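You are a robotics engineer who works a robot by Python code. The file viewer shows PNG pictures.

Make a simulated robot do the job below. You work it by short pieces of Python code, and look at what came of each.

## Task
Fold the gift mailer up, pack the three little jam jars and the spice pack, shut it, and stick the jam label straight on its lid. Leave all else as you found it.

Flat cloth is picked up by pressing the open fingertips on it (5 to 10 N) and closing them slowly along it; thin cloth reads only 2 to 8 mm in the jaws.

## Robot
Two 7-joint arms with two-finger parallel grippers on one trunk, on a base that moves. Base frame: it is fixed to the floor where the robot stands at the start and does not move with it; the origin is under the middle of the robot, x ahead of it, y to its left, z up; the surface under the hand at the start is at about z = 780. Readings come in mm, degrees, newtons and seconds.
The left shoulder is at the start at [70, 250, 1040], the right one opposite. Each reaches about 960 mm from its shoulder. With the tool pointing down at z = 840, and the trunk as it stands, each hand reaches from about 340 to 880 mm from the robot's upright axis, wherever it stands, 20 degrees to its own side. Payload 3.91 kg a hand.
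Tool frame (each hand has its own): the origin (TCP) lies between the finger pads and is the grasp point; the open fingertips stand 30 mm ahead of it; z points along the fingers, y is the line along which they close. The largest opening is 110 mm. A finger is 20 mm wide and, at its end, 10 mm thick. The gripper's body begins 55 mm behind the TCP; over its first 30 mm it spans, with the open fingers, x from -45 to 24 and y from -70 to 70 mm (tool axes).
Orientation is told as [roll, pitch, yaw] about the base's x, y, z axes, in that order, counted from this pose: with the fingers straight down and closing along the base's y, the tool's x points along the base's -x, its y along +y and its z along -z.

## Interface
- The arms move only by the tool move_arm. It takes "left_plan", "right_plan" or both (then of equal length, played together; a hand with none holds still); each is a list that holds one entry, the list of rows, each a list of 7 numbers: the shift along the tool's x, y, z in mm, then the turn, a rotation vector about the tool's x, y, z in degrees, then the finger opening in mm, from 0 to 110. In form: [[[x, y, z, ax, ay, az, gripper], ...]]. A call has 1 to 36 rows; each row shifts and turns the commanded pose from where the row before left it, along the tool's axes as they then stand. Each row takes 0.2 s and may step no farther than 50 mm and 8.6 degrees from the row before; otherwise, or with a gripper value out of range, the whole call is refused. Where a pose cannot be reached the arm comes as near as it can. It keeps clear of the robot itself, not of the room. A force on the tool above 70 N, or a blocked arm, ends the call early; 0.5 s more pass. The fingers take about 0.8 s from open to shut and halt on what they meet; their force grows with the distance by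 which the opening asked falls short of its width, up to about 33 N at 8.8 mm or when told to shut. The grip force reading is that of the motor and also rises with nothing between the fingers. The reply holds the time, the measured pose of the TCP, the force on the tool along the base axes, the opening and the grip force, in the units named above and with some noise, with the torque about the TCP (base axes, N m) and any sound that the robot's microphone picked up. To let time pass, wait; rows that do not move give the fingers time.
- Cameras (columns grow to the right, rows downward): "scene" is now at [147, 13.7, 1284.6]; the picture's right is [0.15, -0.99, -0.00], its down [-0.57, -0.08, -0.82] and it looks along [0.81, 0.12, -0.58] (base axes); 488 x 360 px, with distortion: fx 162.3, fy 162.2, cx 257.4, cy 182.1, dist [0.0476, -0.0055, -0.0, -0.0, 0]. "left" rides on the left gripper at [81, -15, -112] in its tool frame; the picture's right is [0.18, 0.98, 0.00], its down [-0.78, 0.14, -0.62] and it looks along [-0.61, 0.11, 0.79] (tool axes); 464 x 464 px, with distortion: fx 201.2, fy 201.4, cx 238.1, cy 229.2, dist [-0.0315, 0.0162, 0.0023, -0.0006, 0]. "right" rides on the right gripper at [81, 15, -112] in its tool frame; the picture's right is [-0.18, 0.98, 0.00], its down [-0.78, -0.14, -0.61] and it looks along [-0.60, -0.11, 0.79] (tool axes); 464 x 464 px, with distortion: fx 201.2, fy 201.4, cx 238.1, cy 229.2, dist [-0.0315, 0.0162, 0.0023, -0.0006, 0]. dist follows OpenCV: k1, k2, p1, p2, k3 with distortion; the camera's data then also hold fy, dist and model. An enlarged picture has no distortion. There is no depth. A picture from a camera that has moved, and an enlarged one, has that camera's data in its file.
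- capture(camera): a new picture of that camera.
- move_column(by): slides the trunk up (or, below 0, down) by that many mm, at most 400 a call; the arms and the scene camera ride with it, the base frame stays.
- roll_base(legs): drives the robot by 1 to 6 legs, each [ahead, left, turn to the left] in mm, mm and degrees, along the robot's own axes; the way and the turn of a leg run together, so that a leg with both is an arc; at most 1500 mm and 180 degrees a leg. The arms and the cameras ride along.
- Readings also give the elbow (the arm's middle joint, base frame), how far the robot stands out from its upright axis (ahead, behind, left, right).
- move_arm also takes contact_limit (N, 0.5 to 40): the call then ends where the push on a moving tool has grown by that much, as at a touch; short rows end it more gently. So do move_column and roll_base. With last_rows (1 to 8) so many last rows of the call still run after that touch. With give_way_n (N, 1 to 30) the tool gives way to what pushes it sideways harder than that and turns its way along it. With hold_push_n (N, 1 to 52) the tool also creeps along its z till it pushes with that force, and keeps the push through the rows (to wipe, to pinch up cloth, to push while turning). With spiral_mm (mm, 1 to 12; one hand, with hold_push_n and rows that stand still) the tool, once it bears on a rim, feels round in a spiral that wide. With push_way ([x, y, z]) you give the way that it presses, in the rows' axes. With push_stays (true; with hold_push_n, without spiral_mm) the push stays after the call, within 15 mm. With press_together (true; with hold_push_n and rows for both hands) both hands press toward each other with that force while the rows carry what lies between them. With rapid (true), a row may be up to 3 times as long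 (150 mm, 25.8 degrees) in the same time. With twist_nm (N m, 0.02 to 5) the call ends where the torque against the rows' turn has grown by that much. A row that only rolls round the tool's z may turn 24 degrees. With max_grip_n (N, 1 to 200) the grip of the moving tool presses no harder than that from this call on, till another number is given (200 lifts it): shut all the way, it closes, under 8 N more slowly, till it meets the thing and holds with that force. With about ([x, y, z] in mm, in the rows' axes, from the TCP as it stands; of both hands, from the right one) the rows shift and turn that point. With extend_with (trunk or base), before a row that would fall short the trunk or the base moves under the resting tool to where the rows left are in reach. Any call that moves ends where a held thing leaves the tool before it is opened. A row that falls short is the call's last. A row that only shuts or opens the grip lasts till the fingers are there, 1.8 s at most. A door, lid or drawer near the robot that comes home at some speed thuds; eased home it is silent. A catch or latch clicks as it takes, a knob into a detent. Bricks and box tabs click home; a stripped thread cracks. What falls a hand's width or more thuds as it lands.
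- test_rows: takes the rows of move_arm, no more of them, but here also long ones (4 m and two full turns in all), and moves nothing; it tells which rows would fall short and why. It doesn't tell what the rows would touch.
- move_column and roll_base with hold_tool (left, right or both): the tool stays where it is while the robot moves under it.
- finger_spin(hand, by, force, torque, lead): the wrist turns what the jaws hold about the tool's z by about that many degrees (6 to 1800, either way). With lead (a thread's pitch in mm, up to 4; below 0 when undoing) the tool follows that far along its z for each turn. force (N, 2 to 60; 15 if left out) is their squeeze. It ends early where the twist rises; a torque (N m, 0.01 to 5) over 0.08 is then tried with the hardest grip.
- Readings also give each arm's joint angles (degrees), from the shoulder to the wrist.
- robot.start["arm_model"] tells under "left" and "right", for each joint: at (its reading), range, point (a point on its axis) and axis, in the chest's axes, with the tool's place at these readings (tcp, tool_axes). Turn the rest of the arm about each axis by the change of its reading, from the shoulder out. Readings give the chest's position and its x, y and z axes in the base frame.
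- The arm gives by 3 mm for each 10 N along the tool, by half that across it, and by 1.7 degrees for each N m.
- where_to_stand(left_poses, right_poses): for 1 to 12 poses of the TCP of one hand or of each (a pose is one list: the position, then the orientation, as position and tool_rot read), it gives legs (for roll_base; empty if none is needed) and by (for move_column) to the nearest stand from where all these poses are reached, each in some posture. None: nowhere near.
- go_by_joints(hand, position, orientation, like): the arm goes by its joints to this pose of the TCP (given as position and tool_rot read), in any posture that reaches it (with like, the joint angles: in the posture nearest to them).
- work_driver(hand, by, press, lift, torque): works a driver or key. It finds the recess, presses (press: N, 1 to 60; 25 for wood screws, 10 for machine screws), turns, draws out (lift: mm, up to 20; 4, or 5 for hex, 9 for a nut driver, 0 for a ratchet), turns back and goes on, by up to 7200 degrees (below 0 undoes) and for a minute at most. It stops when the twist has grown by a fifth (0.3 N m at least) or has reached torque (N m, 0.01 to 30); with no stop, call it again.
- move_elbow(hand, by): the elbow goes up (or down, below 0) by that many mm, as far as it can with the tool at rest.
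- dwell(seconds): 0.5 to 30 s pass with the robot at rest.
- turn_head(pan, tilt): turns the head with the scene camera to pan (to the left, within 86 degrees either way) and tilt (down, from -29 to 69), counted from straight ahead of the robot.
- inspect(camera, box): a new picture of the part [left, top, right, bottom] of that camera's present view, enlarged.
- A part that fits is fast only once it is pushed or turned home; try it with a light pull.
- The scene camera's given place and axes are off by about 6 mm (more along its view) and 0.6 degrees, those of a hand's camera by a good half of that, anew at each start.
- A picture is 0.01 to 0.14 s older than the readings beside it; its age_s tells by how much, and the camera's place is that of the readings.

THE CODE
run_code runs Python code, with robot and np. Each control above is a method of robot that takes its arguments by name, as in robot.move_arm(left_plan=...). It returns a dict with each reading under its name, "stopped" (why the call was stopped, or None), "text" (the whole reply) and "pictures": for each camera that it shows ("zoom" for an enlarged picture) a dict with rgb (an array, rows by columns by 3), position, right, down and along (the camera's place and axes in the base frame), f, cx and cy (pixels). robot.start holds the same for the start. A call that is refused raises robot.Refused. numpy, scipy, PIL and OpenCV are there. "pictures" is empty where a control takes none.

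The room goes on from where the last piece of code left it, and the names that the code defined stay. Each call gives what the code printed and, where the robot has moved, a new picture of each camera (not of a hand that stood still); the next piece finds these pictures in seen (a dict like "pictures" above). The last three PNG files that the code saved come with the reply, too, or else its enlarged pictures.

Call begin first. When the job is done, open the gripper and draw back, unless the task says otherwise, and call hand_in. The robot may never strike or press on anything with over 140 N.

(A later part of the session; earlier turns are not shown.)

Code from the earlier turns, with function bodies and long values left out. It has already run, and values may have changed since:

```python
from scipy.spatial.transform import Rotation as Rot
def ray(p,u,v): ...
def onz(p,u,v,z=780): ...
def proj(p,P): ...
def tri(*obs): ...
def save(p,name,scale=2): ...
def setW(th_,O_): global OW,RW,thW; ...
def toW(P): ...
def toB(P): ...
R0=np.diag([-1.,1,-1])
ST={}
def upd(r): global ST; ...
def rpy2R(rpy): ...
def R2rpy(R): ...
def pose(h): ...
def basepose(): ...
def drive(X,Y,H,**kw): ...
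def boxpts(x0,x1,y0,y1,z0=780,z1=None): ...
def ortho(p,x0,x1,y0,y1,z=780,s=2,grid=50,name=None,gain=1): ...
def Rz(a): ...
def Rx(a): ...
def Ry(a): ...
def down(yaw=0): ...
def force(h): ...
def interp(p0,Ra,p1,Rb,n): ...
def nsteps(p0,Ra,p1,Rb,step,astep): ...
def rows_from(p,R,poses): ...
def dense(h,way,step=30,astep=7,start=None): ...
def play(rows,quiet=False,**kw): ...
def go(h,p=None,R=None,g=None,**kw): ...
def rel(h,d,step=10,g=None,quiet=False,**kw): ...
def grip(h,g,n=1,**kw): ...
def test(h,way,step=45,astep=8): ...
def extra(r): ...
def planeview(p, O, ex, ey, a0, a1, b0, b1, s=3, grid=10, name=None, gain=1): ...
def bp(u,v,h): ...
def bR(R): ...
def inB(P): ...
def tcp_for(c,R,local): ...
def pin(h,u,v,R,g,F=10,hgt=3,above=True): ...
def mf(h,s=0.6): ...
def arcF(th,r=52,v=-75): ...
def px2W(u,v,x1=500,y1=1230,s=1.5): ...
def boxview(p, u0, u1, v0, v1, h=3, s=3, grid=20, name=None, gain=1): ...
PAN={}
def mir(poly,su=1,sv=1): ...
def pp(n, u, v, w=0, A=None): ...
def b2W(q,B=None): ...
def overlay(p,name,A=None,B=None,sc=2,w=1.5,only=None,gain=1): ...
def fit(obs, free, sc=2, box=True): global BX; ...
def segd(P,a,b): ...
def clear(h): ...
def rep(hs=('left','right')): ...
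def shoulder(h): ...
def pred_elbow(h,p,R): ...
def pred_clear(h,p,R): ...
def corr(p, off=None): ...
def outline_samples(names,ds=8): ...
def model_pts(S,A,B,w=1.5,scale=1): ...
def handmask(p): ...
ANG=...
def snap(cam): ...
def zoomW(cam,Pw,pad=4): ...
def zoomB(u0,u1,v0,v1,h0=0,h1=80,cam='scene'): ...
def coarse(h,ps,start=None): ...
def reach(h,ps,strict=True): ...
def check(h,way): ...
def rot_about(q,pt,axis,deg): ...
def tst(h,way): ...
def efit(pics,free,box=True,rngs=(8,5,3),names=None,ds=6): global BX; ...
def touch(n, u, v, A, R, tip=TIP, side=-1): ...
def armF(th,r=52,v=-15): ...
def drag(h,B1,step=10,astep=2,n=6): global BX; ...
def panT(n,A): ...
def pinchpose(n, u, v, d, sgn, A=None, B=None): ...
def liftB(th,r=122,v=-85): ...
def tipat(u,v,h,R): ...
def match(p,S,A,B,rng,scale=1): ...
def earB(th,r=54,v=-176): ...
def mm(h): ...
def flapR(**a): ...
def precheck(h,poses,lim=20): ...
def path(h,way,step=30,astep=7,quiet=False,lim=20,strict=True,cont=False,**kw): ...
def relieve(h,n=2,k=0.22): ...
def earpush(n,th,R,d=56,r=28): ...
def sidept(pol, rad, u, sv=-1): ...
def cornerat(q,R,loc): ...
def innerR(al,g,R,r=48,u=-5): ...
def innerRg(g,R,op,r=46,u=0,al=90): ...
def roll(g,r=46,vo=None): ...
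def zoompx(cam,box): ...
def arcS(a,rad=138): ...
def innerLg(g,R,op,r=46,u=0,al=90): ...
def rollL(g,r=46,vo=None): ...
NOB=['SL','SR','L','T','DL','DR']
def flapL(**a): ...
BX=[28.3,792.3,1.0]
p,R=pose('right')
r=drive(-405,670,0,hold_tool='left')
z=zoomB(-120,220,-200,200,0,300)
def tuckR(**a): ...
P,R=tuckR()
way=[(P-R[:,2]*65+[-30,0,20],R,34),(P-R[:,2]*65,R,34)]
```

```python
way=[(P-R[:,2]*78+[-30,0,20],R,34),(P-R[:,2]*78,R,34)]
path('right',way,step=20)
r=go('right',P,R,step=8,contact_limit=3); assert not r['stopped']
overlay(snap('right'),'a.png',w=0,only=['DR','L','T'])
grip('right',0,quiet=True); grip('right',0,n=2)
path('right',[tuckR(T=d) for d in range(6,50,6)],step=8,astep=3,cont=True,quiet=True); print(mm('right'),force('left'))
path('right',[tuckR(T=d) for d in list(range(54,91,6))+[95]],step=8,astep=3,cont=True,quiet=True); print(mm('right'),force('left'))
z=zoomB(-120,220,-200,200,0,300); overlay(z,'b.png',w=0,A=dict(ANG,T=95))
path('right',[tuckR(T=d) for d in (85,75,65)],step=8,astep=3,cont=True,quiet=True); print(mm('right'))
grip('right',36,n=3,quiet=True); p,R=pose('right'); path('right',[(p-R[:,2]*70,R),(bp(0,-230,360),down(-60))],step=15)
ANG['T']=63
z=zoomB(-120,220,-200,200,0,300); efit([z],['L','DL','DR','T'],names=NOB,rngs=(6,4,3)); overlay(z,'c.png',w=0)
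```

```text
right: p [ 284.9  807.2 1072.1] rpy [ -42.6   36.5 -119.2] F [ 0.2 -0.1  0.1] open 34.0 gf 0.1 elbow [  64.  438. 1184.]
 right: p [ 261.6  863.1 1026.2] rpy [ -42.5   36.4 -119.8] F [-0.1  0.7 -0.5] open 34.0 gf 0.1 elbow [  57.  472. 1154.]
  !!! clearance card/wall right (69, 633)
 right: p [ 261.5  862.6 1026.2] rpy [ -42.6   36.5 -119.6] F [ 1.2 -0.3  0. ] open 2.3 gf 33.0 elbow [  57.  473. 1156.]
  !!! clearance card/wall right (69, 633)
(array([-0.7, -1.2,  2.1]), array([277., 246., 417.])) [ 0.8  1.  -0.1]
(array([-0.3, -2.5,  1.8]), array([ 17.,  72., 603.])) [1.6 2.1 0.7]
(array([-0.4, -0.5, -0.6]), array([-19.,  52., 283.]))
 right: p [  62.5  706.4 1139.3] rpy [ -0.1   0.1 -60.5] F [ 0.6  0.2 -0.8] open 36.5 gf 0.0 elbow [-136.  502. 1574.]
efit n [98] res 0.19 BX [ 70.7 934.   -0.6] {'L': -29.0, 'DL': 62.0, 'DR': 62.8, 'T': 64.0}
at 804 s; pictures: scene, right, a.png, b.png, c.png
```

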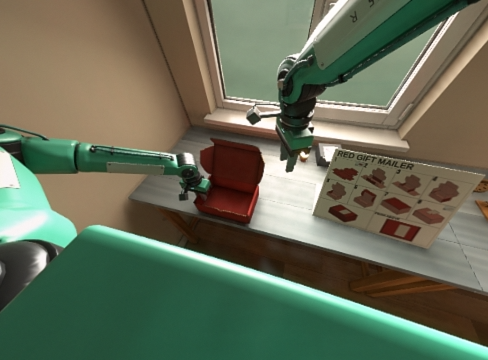

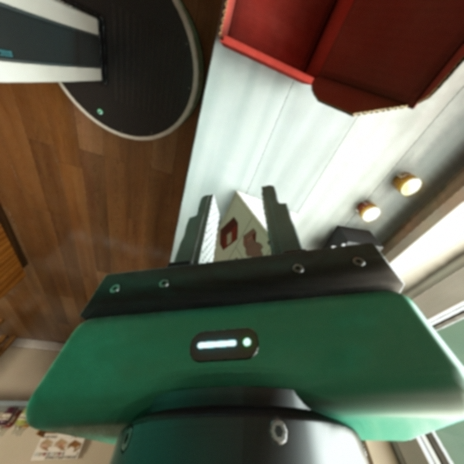

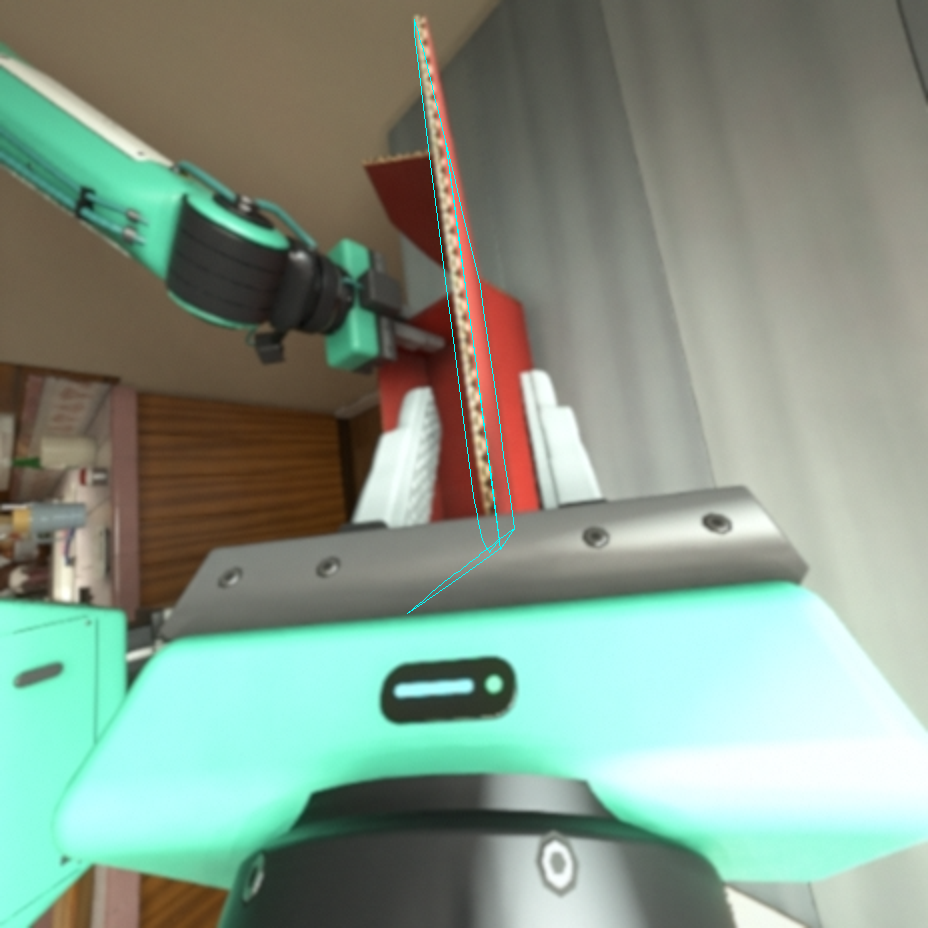

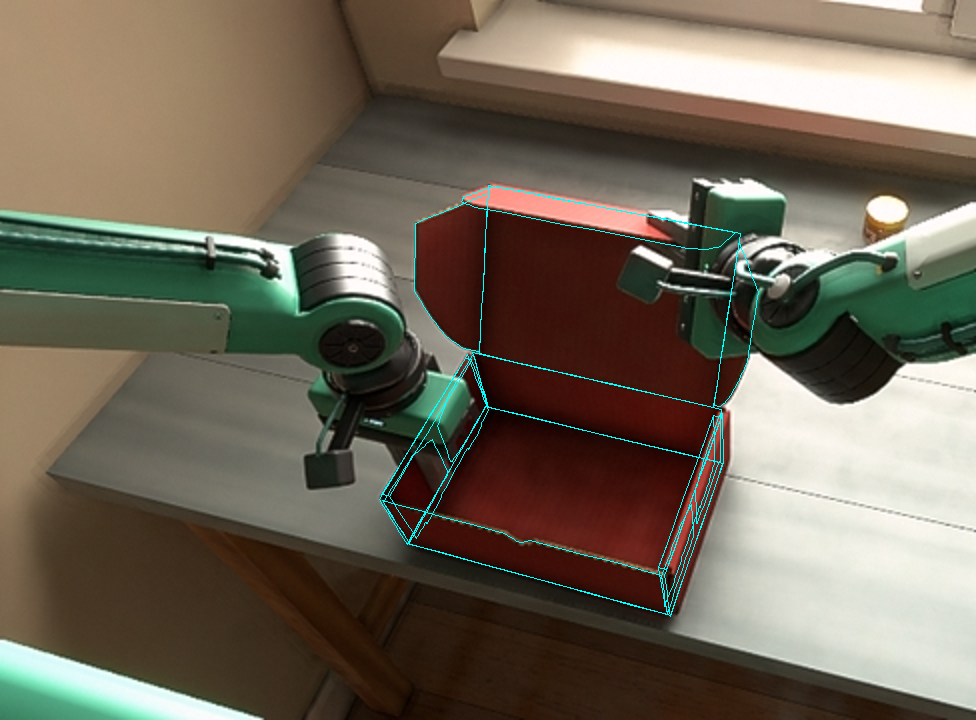

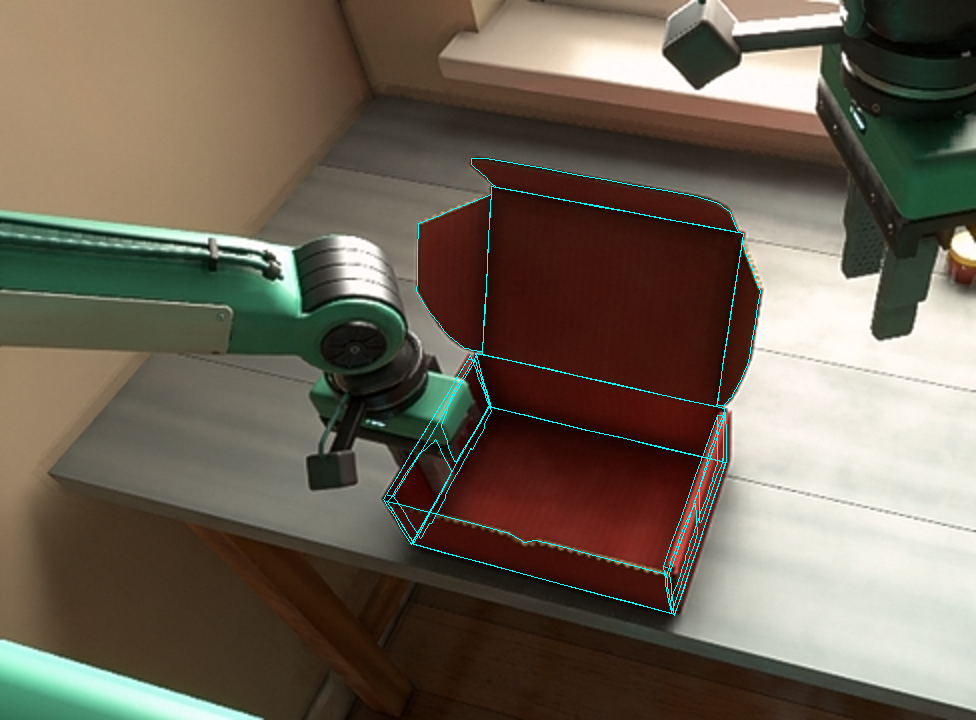

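```python
grip('left',36,n=3,quiet=True); rel('left',[0,0,100],step=20,quiet=True)
path('left',[(bp(-30,90,330),bR(R0)),([110,960,1150],down(0))])
go('right',[100,560,1160],down(0),80)
print(ST['right_joint angles'],ST['left_joint angles'])
upd(robot.move_column(by=170))
drive(-290,500,0); upd(robot.turn_head(pan=0,tilt=50)); rep()
S7=snap('scene'); save(S7,'a.png')
```

```text
left: p [ 111.   961.7 1151.3] rpy [ 0.   0.1 -0.1] F [0.1 0.6 0.5] open 35.7 gf 0.0 elbow [-119. 1250. 1313.]
 right: p [ 100.1  559.7 1161.7] rpy [-0.  -0.1  0.2] F [-0.4 -0.3  0.2] open 79.4 gf 0.1 elbow [ -72.  255. 1487.]
[135.9, 27.3, -127.3, 112.2, -55.2, 66.8, -116.1] [112.0, 58.1, -100.1, 114.2, 103.8, -93.1, 55.3]
drive None [-293.7  495.1   -0.2] [567.0, 290.0, 656.0, 500.0]
 left: p [ 223.   780.8 1319.7] rpy [ 0.  -0.1 -0.2] F [-1.  -0.4 -0.4] open 35.7 gf 0.0 elbow [  -5. 1073. 1488.]
 right: p [ 213.4  378.6 1332. ] rpy [-0.  -0.2  0.1] F [ 0.2 -0.4  0.4] open 79.4 gf 0.0 elbow [  43.   76. 1661.]
at 818 s; pictures: scene, right, left, a.png
```

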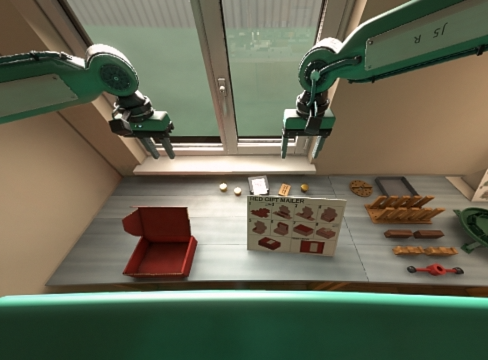

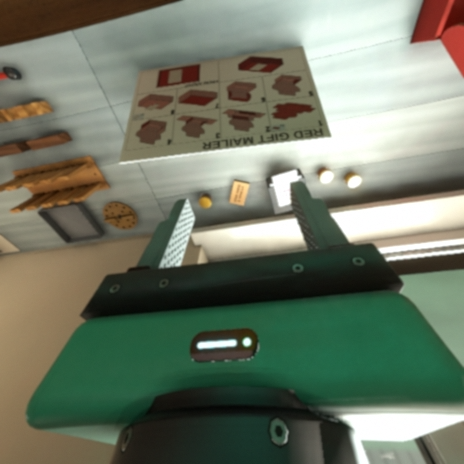

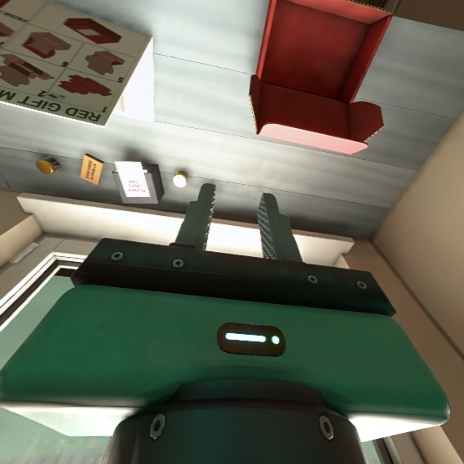

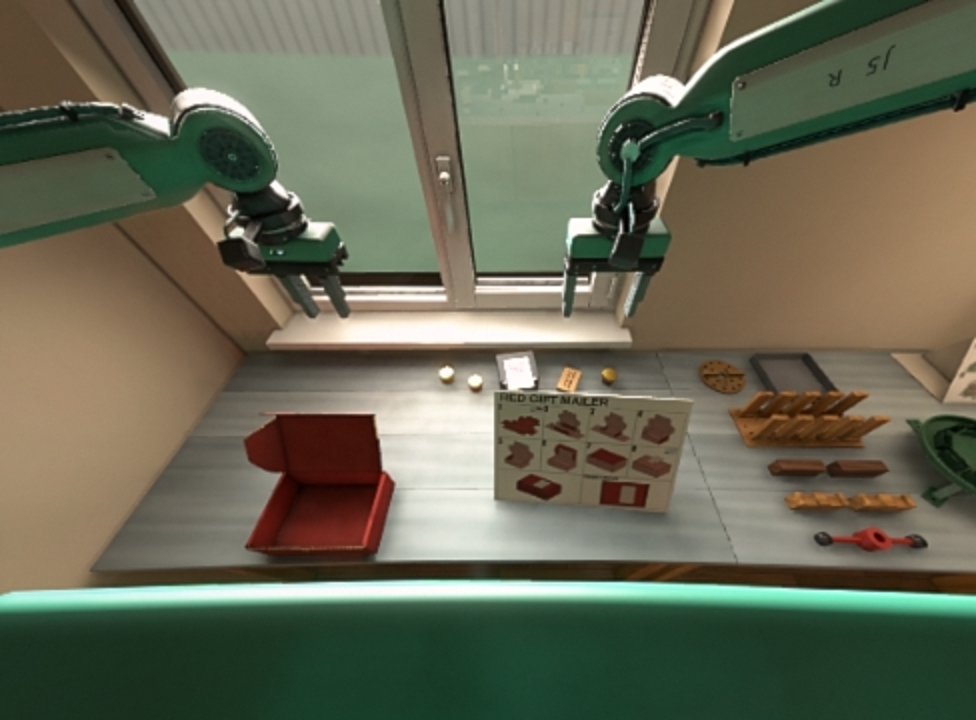

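```python
zs1=zoomW('scene',boxpts(420,590,420,760,780,850)); save(zs1,'a.png')
zs2=zoomW('scene',boxpts(420,590,170,540,780,850)); save(zs2,'b.png')
go('right',[400,380,1230],down(0),100)
upd(robot.dwell(seconds=0.5))
zr1=zoomW('right',boxpts(420,590,170,560,780,850)); save(zr1,'c.png')
```

```text
right: p [ 398.7  378.6 1231.1] rpy [ 0.  -0.1  0.1] F [ 0.6 -0.6 -0.1] open 99.6 gf 0.0 elbow [ 140.  138. 1544.]
at 821 s; pictures: scene, right, a.png, b.png, c.png
```

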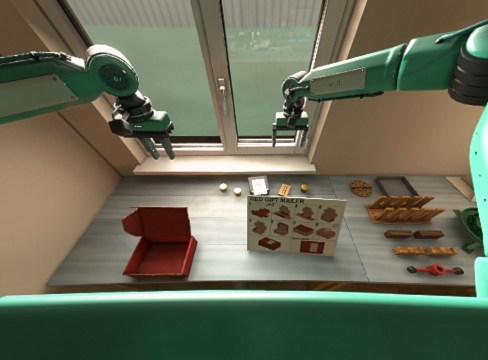

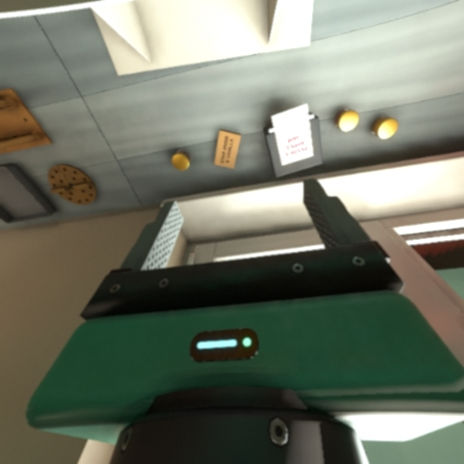

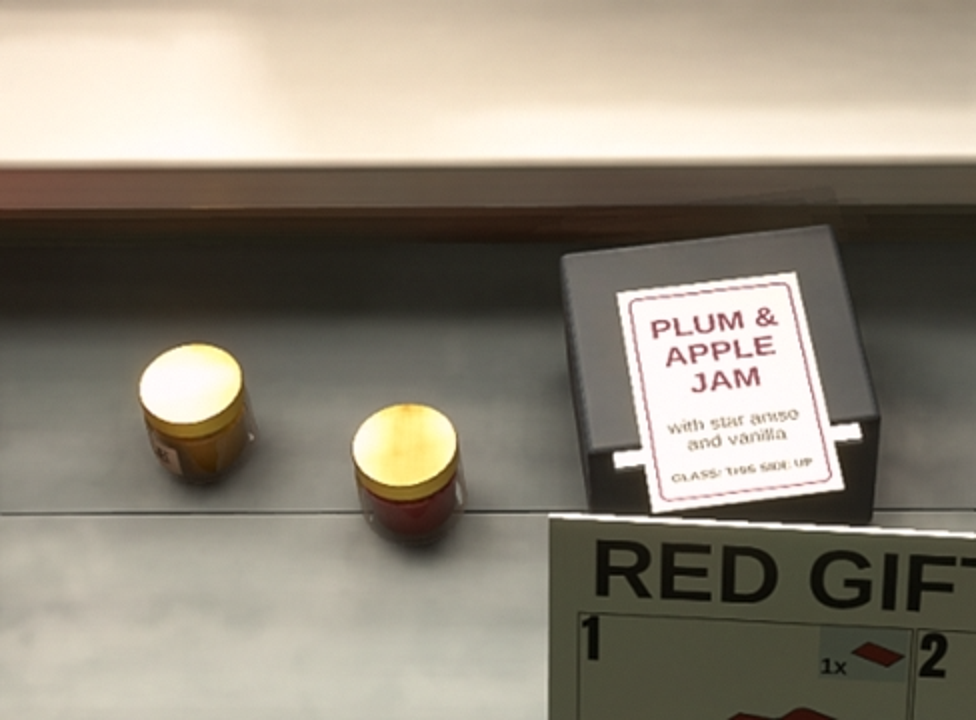

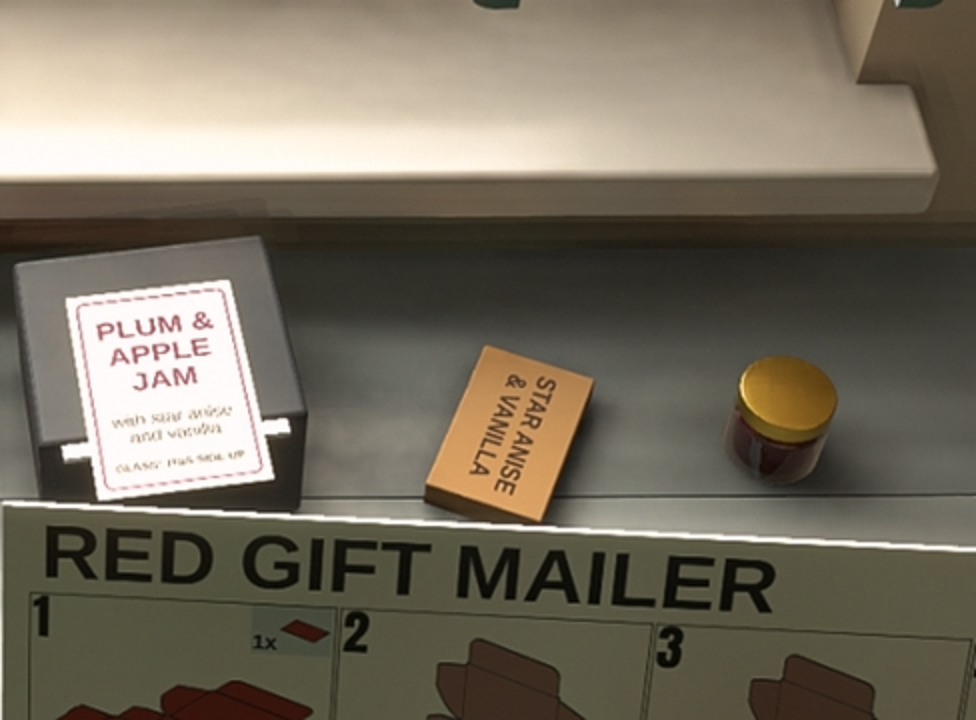

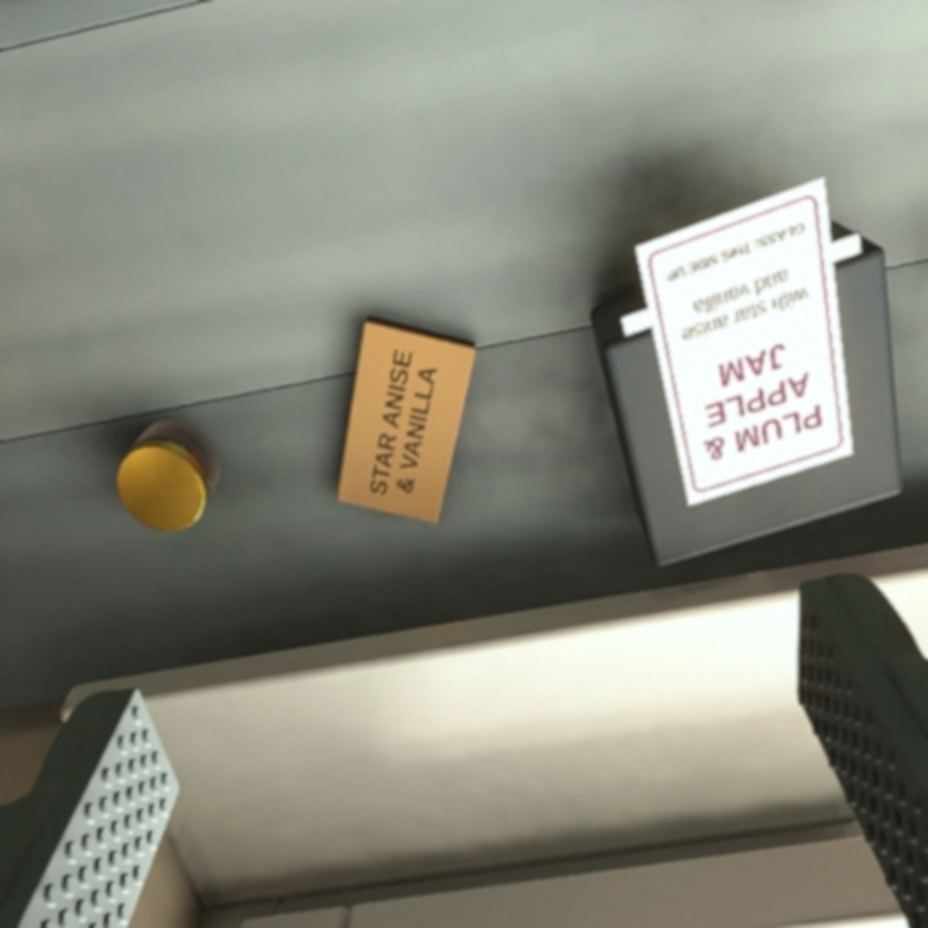

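```python
def T2(*obs):
    X,e=tri(*[(p,(a+.5)/2-.5,(b+.5)/2-.5) for p,a,b in obs]); return toW(X),e
for n,o in [('labFR',[(zs1,845,489),(zs2,274,479),(zr1,636,246)]),('labFL',[(zs1,654,514),(zs2,98,499),(zr1,824,178)]),('labBL',[(zs1,617,293),(zs2,66,297),(zr1,853,455)]),('labBR',[(zs1,795,272),(zs2,231,280),(zr1,690,505)]),
  ('dispBR',[(zs1,830,225),(zr1,659,566)]),('dispBL',[(zs1,561,256),(zr1,901,494)]),('dispFR',[(zs1,881,415),(zr1,607,347)]),('dispFL',[(zs1,585,450),(zr1,884,250)]),('rodR',[(zs1,861,431),(zr1,621,327)]),('rodL',[(zs1,615,460),(zr1,861,243)]),
  ('spBL',[(zs2,487,346),(zr1,438,522)]),('spBR',[(zs2,594,379),(zr1,338,501)]),('spFL',[(zs2,425,483),(zr1,475,348)]),('spFR',[(zs2,541,519),(zr1,366,321)]),('jar3',[(zs2,787,394),(zr1,162,486)]),('sill',[(zs2,936,176),(zr1,66,700)])]:
    print(n,*T2(*o))
def Z2(p,a,b,z): return toW(onz(p,(a+.5)/2-.5,(b+.5)/2-.5,z))
zj=T2((zs2,787,394),(zr1,162,486))[0][2]
print('jar1',Z2(zs1,191,382,zj),'jar2',Z2(zs1,405,445,zj),'dia',np.linalg.norm(Z2(zs1,139,386,zj)-Z2(zs1,243,378,zj)))
```

```text
labFR [403.5 448.4 853.6] [0.8, 0.4, 1.1]
labFL [392.7 523.9 853.1] [1.3, 0.4, 1.4]
labBL [506.7 540.9 853.3] [0.9, 0.8, 1.5]
labBR [517.2 465.1 853.7] [0.3, 1.3, 1.6]
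dispBR [547.8 449.7 850.1] [0.9, 0.9]
dispBL [531.8 566.2 848.7] [1.2, 1.2]
dispFR [439.9 432.9 854.6] [1.1, 1.1]
dispFL [424.  551.1 851.7] [0.1, 0.1]
rodR [433.9 440.4 851.5] [0.5, 0.5]
rodL [418.8 539.9 853. ] [1.2, 1.2]
spBL [529.5 338.4 789.9] [1.1, 1.1]
spBR [508.6 288.1 790. ] [0.3, 0.3]
spFL [445.1 374.6 792.6] [0.2, 0.2]
spFR [423.1 324.3 795.1] [0.8, 0.8]
jar3 [474.2 208.4 821.9] [0.2, 0.2]
sill [553.1 140.1 883.1] [1.8, 1.8]
jar1 [482.8 722.7 821.9] jar2 [449.1 628.5 821.9] dia 44.073201723632934
at 821 s; pictures: none, as the robot has not moved
```

```python
CARD=np.array([np.array([100+150*t,y,780+270*t]) for t in np.linspace(0,1,15) for y in np.linspace(120,553,23)])
def basis(h,s,w):
    n=(w-s)/np.linalg.norm(w-s); o=Rz(basepose()[2])@np.array([0,1. if h=='left' else -1.,0]); o=o-n*(o@n); o/=np.linalg.norm(o)
    up=np.cross(n,o); up*=np.sign(up[2]); return n,o,up
def swivel(h):
    p,R=pose(h); s=shoulder(h); n,o,up=basis(h,s,p-190*R[:,2]); e=toW(ST[h+'_elbow'])-s
    return np.degrees(np.arctan2(e@up,e@o))
def pred_elbow(h,p,R,sw=0):
    s=shoulder(h); w=p-190*R[:,2]; d=np.linalg.norm(w-s); n,o,up=basis(h,s,w)
    a=min((d*d+400.5**2-370.5**2)/(2*d),400.5); r=np.sqrt(max(400.5**2-a*a,0)); t=np.radians(sw)
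    return s,s+a*n+r*(o*np.cos(t)+up*np.sin(t)),w,d
def pred_clear(h,p,R):
    s,e,w,d=pred_elbow(h,p,R,swivel(h)-12); e0=pred_elbow(h,p,R,0)[1]
    cam=p+R@np.array([81,-15 if h=='left' else 15,-112.])
    dc=min((segd(CARD,s,e)-70).min(),(segd(CARD,e,w)-55).min(),(segd(CARD,w,p-70*R[:,2])-62).min(),(np.linalg.norm(CARD-cam,axis=1)-30).min(),(segd(CARD,p-70*R[:,2],p+30*R[:,2])-30).min())
    return round(dc), round(1420-max(e0[1]+78,w[1]+60)), round(d)
print(swivel('right'),swivel('left'))
go('right',[330,380,1300],down(0),80,quiet=True)
upd(robot.move_column(by=-70))
drive(-235,540,0); rep(); print(ST['chest position'],swivel('right'))
SP=np.array([476.6,331.4]); 
check('right',[([*SP,1180],down(-23)),([*SP,812],down(-23))])
go('right',[*SP,1180],down(-23),80)
go('right',[*SP,1000],down(-23),80,step=20); print(swivel('right'),clear('right'))
go('right',[*SP,900],down(-23),80,step=20); print(swivel('right'),clear('right'))
upd(robot.dwell(seconds=0.5))
zr=zoomW('right',boxpts(410,545,270,395,780,795)); save(zr,'b.png')
ortho(zr,400,560,250,410,z=793,s=5,grid=20,name='a.png',gain=1.3)
```

```text
35.33280411730688 5.56946585368447
drive None [-229.9  538.     0. ] [672.0, 290.0, 658.0, 473.0]
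 left: p [ 280.8  827.3 1250.9] rpy [0. 0. 0.] F [0.4 0.1 0.3] open 35.7 gf 0.1 elbow [  48. 1119. 1418.]
 right: p [ 386.1  427.4 1233.6] rpy [-0.1 -0.1  0.2] F [ 0.5 -0.1 -0.1] open 79.6 gf 0.0 elbow [ 161.  149. 1533.]
[521.1, 591.5, 1336.8] 33.1050865674278
right card 40 wall 952 reach 721 ok
 right: p [ 477.9  329.5 1177.9] rpy [  0.   -0.1 -22.9] F [-0.3 -0.2  0.8] open 79.6 gf 0.1 elbow [ 179.  120. 1467.]
 right: p [ 475.8  335.2 1002.4] rpy [  0.   -0.1 -22.9] F [-0.8 -0.2  0.3] open 79.6 gf 0.0 elbow [ 206.  134. 1363.]
30.50911922771142 (165, 1025)
 right: p [477.9 329.5 896.1] rpy [ -0.1   0.1 -23.4] F [-1.  -0.4  1. ] open 79.6 gf 0.1 elbow [ 216.  160. 1293.]
32.45296318601057 (115, 1030)
at 832 s; pictures: scene, right, left, b.png, a.png
```

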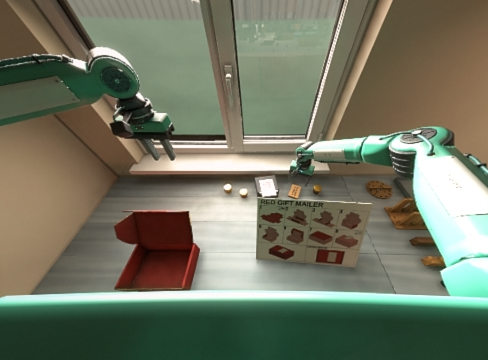

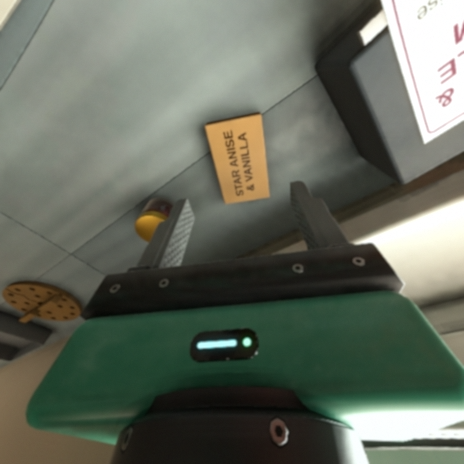

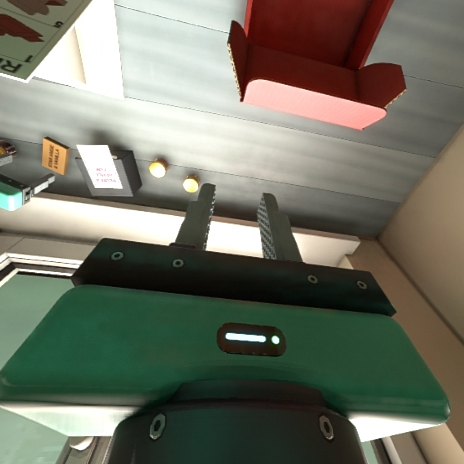

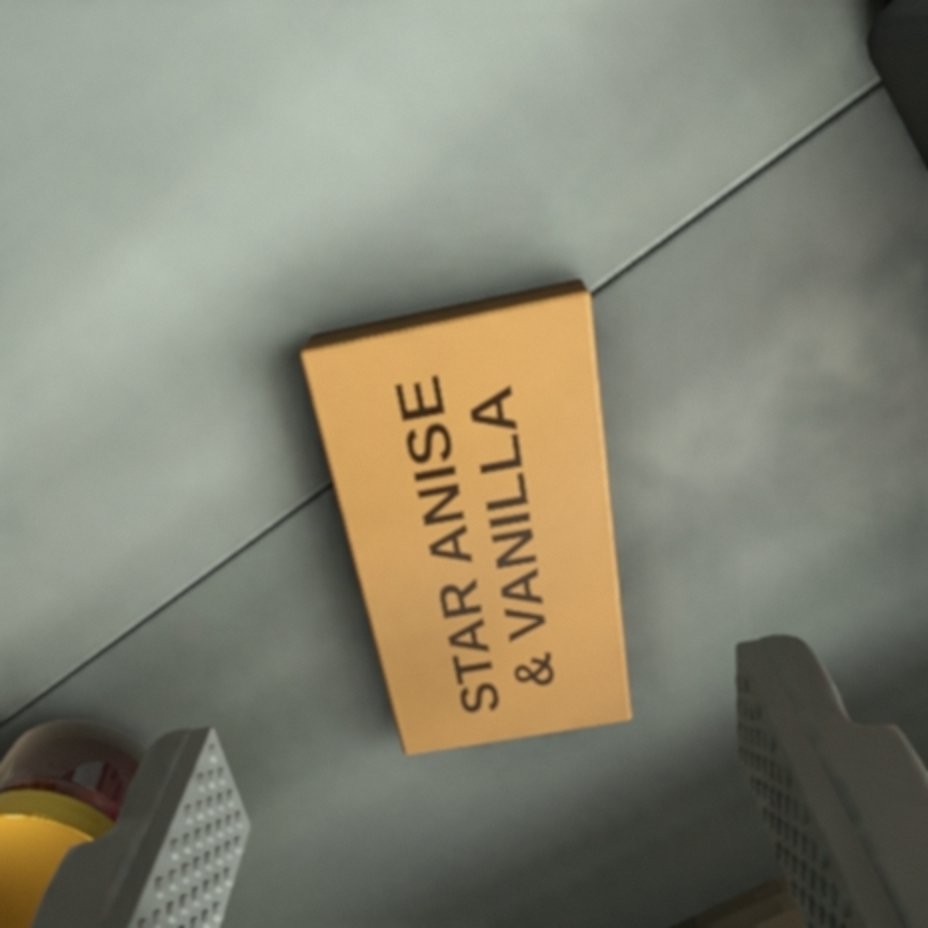

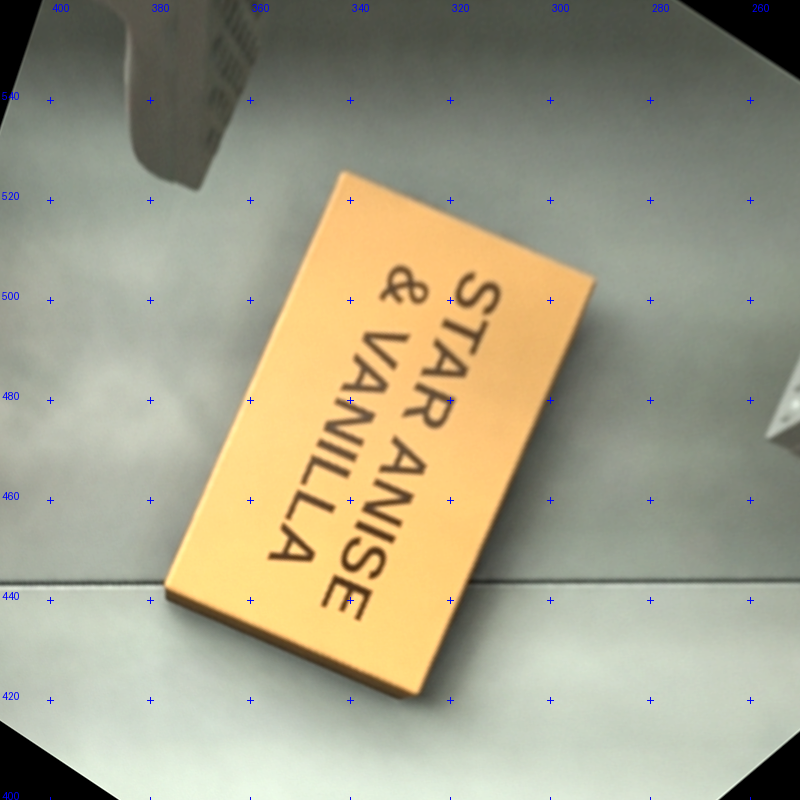

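```python
def goto(h,p,R,g=None,tol=1.0,n=3,**kw):
    r=go(h,p,R,g,quiet=True,**kw)
    for i in range(n):
        if r['stopped']: break
        upd(robot.dwell(seconds=0.5)); q,Q=pose(h)
        if np.linalg.norm(q-p)<tol and np.degrees(Rot.from_matrix(Q.T@R).magnitude())<0.5: break
        r=go(h,p,R,g,quiet=True,step=5)
    rep([h]); return r
SP=np.array([473.4,334.0])
goto('right',np.array([*SP,835]),down(-23.3),76,step=12)
r=go('right',[*SP,812.5],down(-23.3),step=3,contact_limit=4)
grip('right',0,n=2,max_grip_n=12); grip('right',0,n=3,max_grip_n=12)
rel('right',[0,0,40],step=8); print(mm('right'))
save(snap('right'),'a.png')
```

```text
right: p [473.3 333.1 834.6] rpy [  0.3   0.  -23. ] F [ 0.  -0.2 -0.7] open 75.4 gf 0.2 elbow [ 211.  180. 1250.]
 right: p [476.  334.1 811.4] rpy [ -0.1   0.1 -23.3] F [-0.7  0.1  0.1] open 75.4 gf 0.0 elbow [ 211.  191. 1230.]
  !!! clearance card/wall right (56, 1026)
 right: p [475.9 334.2 811.8] rpy [ -0.3   0.  -23.3] F [0.9 0.1 0.6] open 54.1 gf 9.9 elbow [ 211.  192. 1230.]
  !!! clearance card/wall right (56, 1025)
 right: p [476.9 334.8 813.2] rpy [ -0.4   0.  -23.6] F [-0.1  0.1  0.1] open 54.1 gf 9.8 elbow [ 213.  195. 1231.]
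  !!! clearance card/wall right (58, 1024)
 right: p [475.2 336.  853.1] rpy [ -0.4   0.  -23.4] F [ 1.   0.  -0.3] open 54.1 gf 9.6 elbow [ 217.  175. 1261.]
(array([ 0.1,  0.1, -0.3]), array([ -6.,   8., -17.]))
at 844 s; pictures: scene, right, a.png
```

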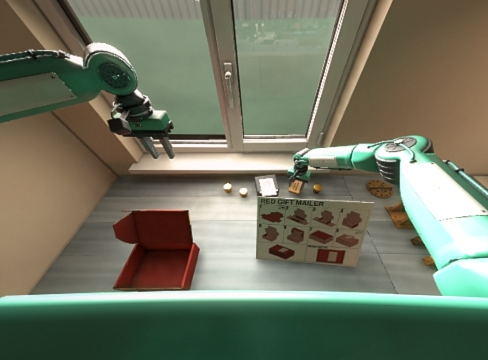

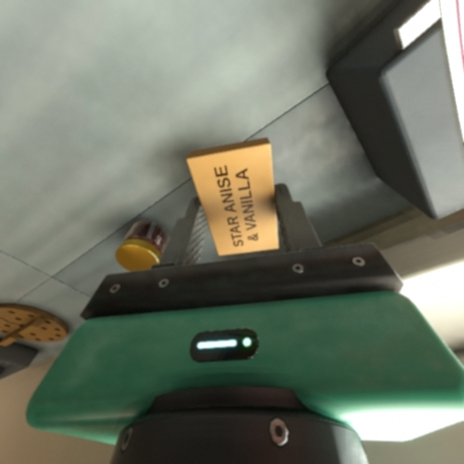

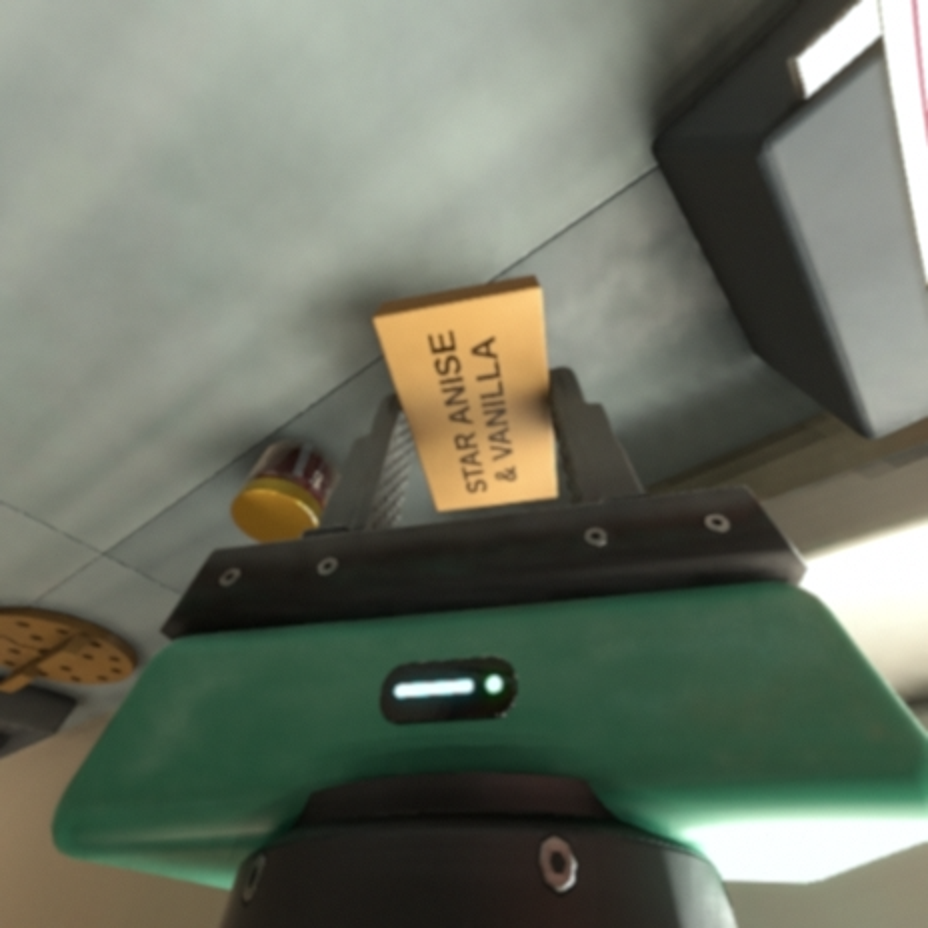

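```python
go('right',[460,340,1180],down(-23.3),quiet=True,step=25)
go('right',[330,450,1200],down(-45),quiet=True,step=25)
drive(-410,700,0); upd(robot.turn_head(pan=15,tilt=55))
go('left',[150,1070,1240],down(0))
z=zoomB(-120,220,-200,200,0,300); efit([z],['L','DL','DR','T'],names=NOB,rngs=(6,4,3)); overlay(z,'c.png',w=0)
way=[([50,700,1120],down(-90)),(bp(-30,-170,230),bR(down(-90))),(bp(-28,0,190),bR(down(-90))),(bp(-26,0,70),bR(down(-90)))]
check('right',way)
```

```text
drive None [-404.1  696.4    0.6] [618.0, 290.0, 657.0, 485.0]
 left: p [ 152.3 1068.3 1240.3] rpy [-0.2  0.1 -0.1] F [ 0.3  0.1 -0.3] open 35.7 gf 0.1 elbow [-142. 1292. 1398.]
  !!! clearance card/wall left (524, 50)
efit n [98] res 0.19 BX [ 70.5 934.3  -0.8] {'L': -28.8, 'DL': 61.3, 'DR': 62.9, 'T': 63.9}
right card 138 wall 425 reach 684 ok
at 855 s; pictures: scene, right, left, c.png
```

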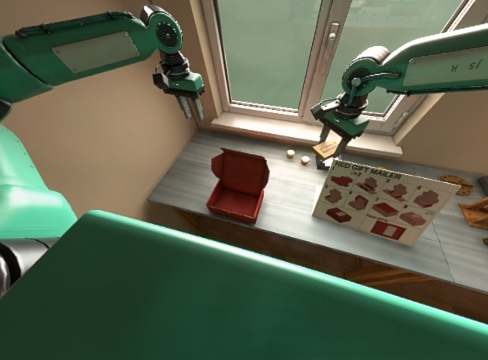

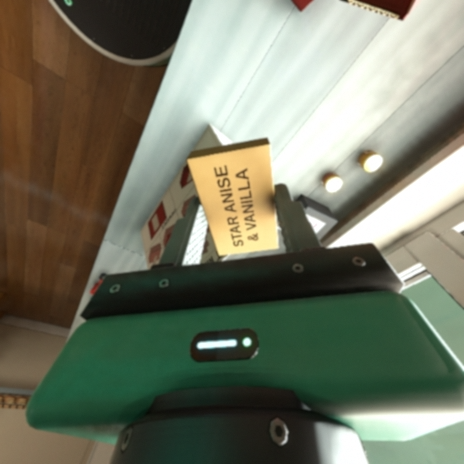

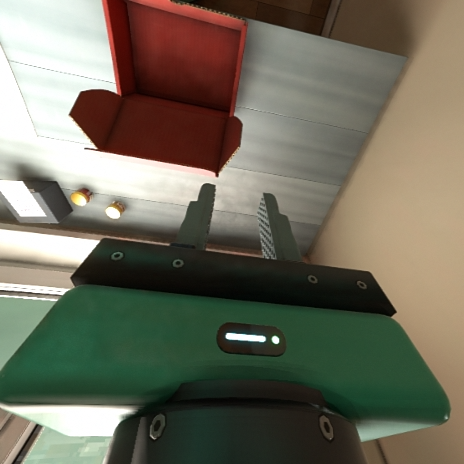

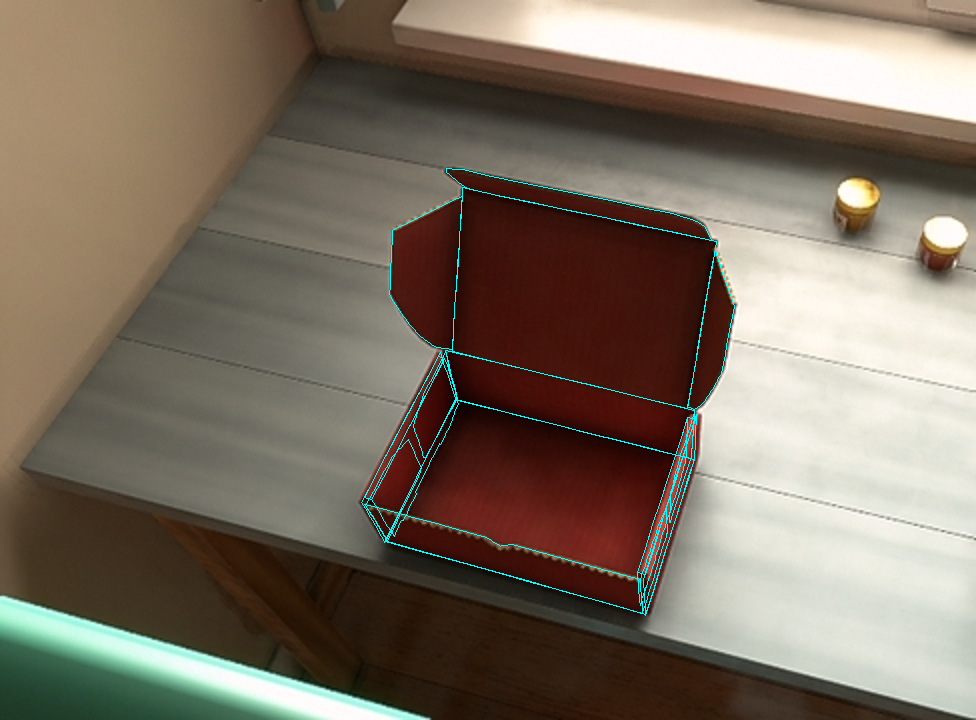

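```python
rep()
print(BX,ANG)
print(PAN)
```

```text
left: p [ 152.3 1068.3 1240.3] rpy [-0.2  0.1 -0.1] F [ 0.3  0.1 -0.3] open 35.7 gf 0.1 elbow [-142. 1292. 1398.]
 right: p [ 156.5  607.7 1200.7] rpy [  0.   -0.2 -44.6] F [-0.2 -0.4 -1. ] open 54.1 gf 9.6 elbow [  -7.  294. 1512.]
  !!! clearance card/wall left (524, 50)
[70.50618608779153, 934.2756746106116, -0.8221179310296388] {'F': 89.0, 'B': 86.0, 'L': -28.78573487641382, 'T': 63.881561892941406, 'DL': 61.26536922107537, 'DR': 62.88915123293304, 'EFL': 90.0, 'EFR': 90.0, 'EBL': 90.0, 'EBR': 90.0, 'SL': 90.0, 'SR': 90.0, 'PL': 90.0, 'PR': 90.0, 'IL': 90.0, 'IR': 90.0, 'tilt': 0.0}
{'base': (None, None, None, [(76.5, 118.7), (76.5, -118.7), (-76.5, -118.7), (-76.5, 118.7)]), 'F': ('base', (-76.5, 0), (0, 1), [(-76.5, 116.0), (-151, 116.0), (-151, 11), (-141, 0), (-151, -11), (-151, -116.0), (-76.5, -116.0)]), 'B': ('base', (76.5, 0), (0, -1), [(76.5, 116.0), (151.5, 116.0), (151.5, -116.0), (76.5, -116.0)]), 'L': ('B', (151.5, 0), (0, -1), [(151.5, 109.3), (301, 109.3), (301, -109.3), (151.5, -109.3)]), 'T': ('L', (301, 0), (0, -1), [(301, 105), (349, 105), (364, 98.5), (370.5, 83), (370.5, -83), (364, -98.5), (349, -105), (301, -105)]), 'DL': ('L', (0, 109.3), (1, 0), [(153.5, 109.3), (160, 128), (175, 146), (195, 162), (216, 175.5), (271, 175.5), (294, 109.3)]), 'EFL': ('F', (0, 116.0), (1, 0), [(-79.5, 116.0), (-79.5, 186), (-82.5, 189), (-133, 189), (-146, 163), (-149, 116.0)]), 'EBL': ('B', (0, 116.0), (1, 0), [(79.5, 116.0), (79.5, 186), (82.5, 189), (133, 189), (146, 163), (149, 116.0)]), 'SL': ('base', (0, 118.7), (1, 0), [(77.5, 118.7), (77.5, 194.2), (-77.5, 194.2), (-77.5, 118.7)]), 'PL': ('SL', (0, 194.2), (1, 0), [(73, 194.2), (73, 200.7), (-73, 200.7), (-73, 194.2)]), 'IL': ('PL', (0, 200.7), (1, 0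), [(73, 200.7), (71, 273.7), (55, 273.7), (54, 277), (27, 277), (26, 273.7), (-26, 273.7), (-27, 277), (-54, 277), (-55, 273.7), (-71, 273.7), (-73, 200.7)]), 'DR': ('L', (0, -109.3), (-1, 0), [(153.5, -109.3), (160, -128), (175, -146), (195, -162), (216, -175.5), (271, -175.5), (294, -109.3)]), 'EFR': ('F', (0, -116.0), (-1, 0), [(-79.5, -116.0), (-79.5, -186), (-82.5, -189), (-133, -189), (-146, -163), (-149, -116.0)]), 'EBR': ('B', (0, -116.0), (-1, 0), [(79.5, -116.0), (79.5, -186), (82.5, -189), (133, -189), (146, -163), (149, -116.0)]), 'SR': ('base', (0, -118.7), (-1, 0), [(77.5, -118.7), (77.5, -194.2), (-77.5, -194.2), (-77.5, -118.7)]), 'PR': ('SR', (0, -194.2), (-1, 0), [(73, -194.2), (73, -200.7), (-73, -200.7), (-73, -194.2)]), 'IR': ('PR', (0, -200.7), (-1, 0), [(73, -200.7), (71, -273.7), (55, -273.7), (54, -277), (27, -277), (26, -273.7), (-26, -273.7), (-27, -277), (-54, -277), (-55, -273.7), (-71, -273.7), (-73, -200.7)])}
at 855 s; pictures: none, as the robot has not moved
```

```python
way=[([50,700,1120],down(-90),None),(bp(-30,-170,230),bR(down(-90)),None),(bp(-28,0,190),bR(down(-90)),None)]
r=path('right',way)
```

```text
 right: p [ 43.6 935.6 968.6] rpy [ -0.1   0.1 -90.6] F [-1.3  0.2  0.2] open 54.1 gf 9.5 elbow [  40.  594. 1315.]
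at 859 s; pictures: scene, right
```

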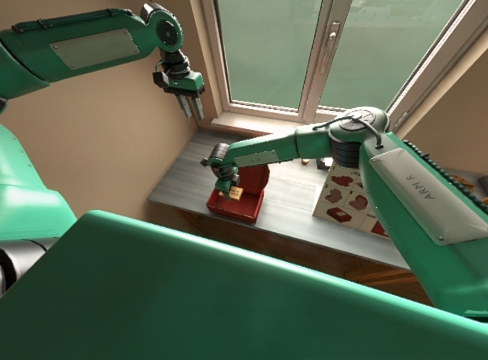

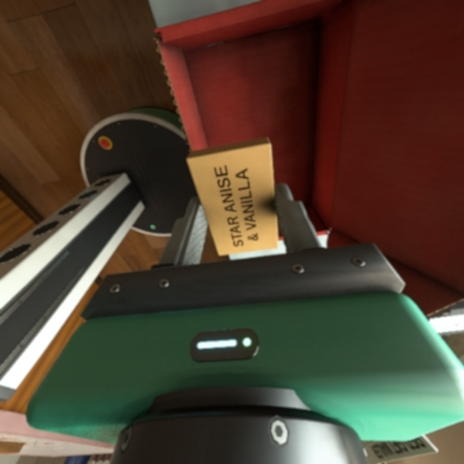

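```python
goto('right',bp(-26,0,125),bR(down(-90)))
p=snap('right'); overlay(p,'a.png',only=['base','F','B','SL','SR','L'])
print(inB(pose('right')[0]))
```

```text
right: p [ 44.5 934.  907.2] rpy [ -0.2  -0.1 -91.1] F [-0.5 -0.4  0.1] open 54.1 gf 9.3 elbow [  28.  591. 1244.]
[-26.   -0.6 127.2]
at 864 s; pictures: scene, right, a.png
```

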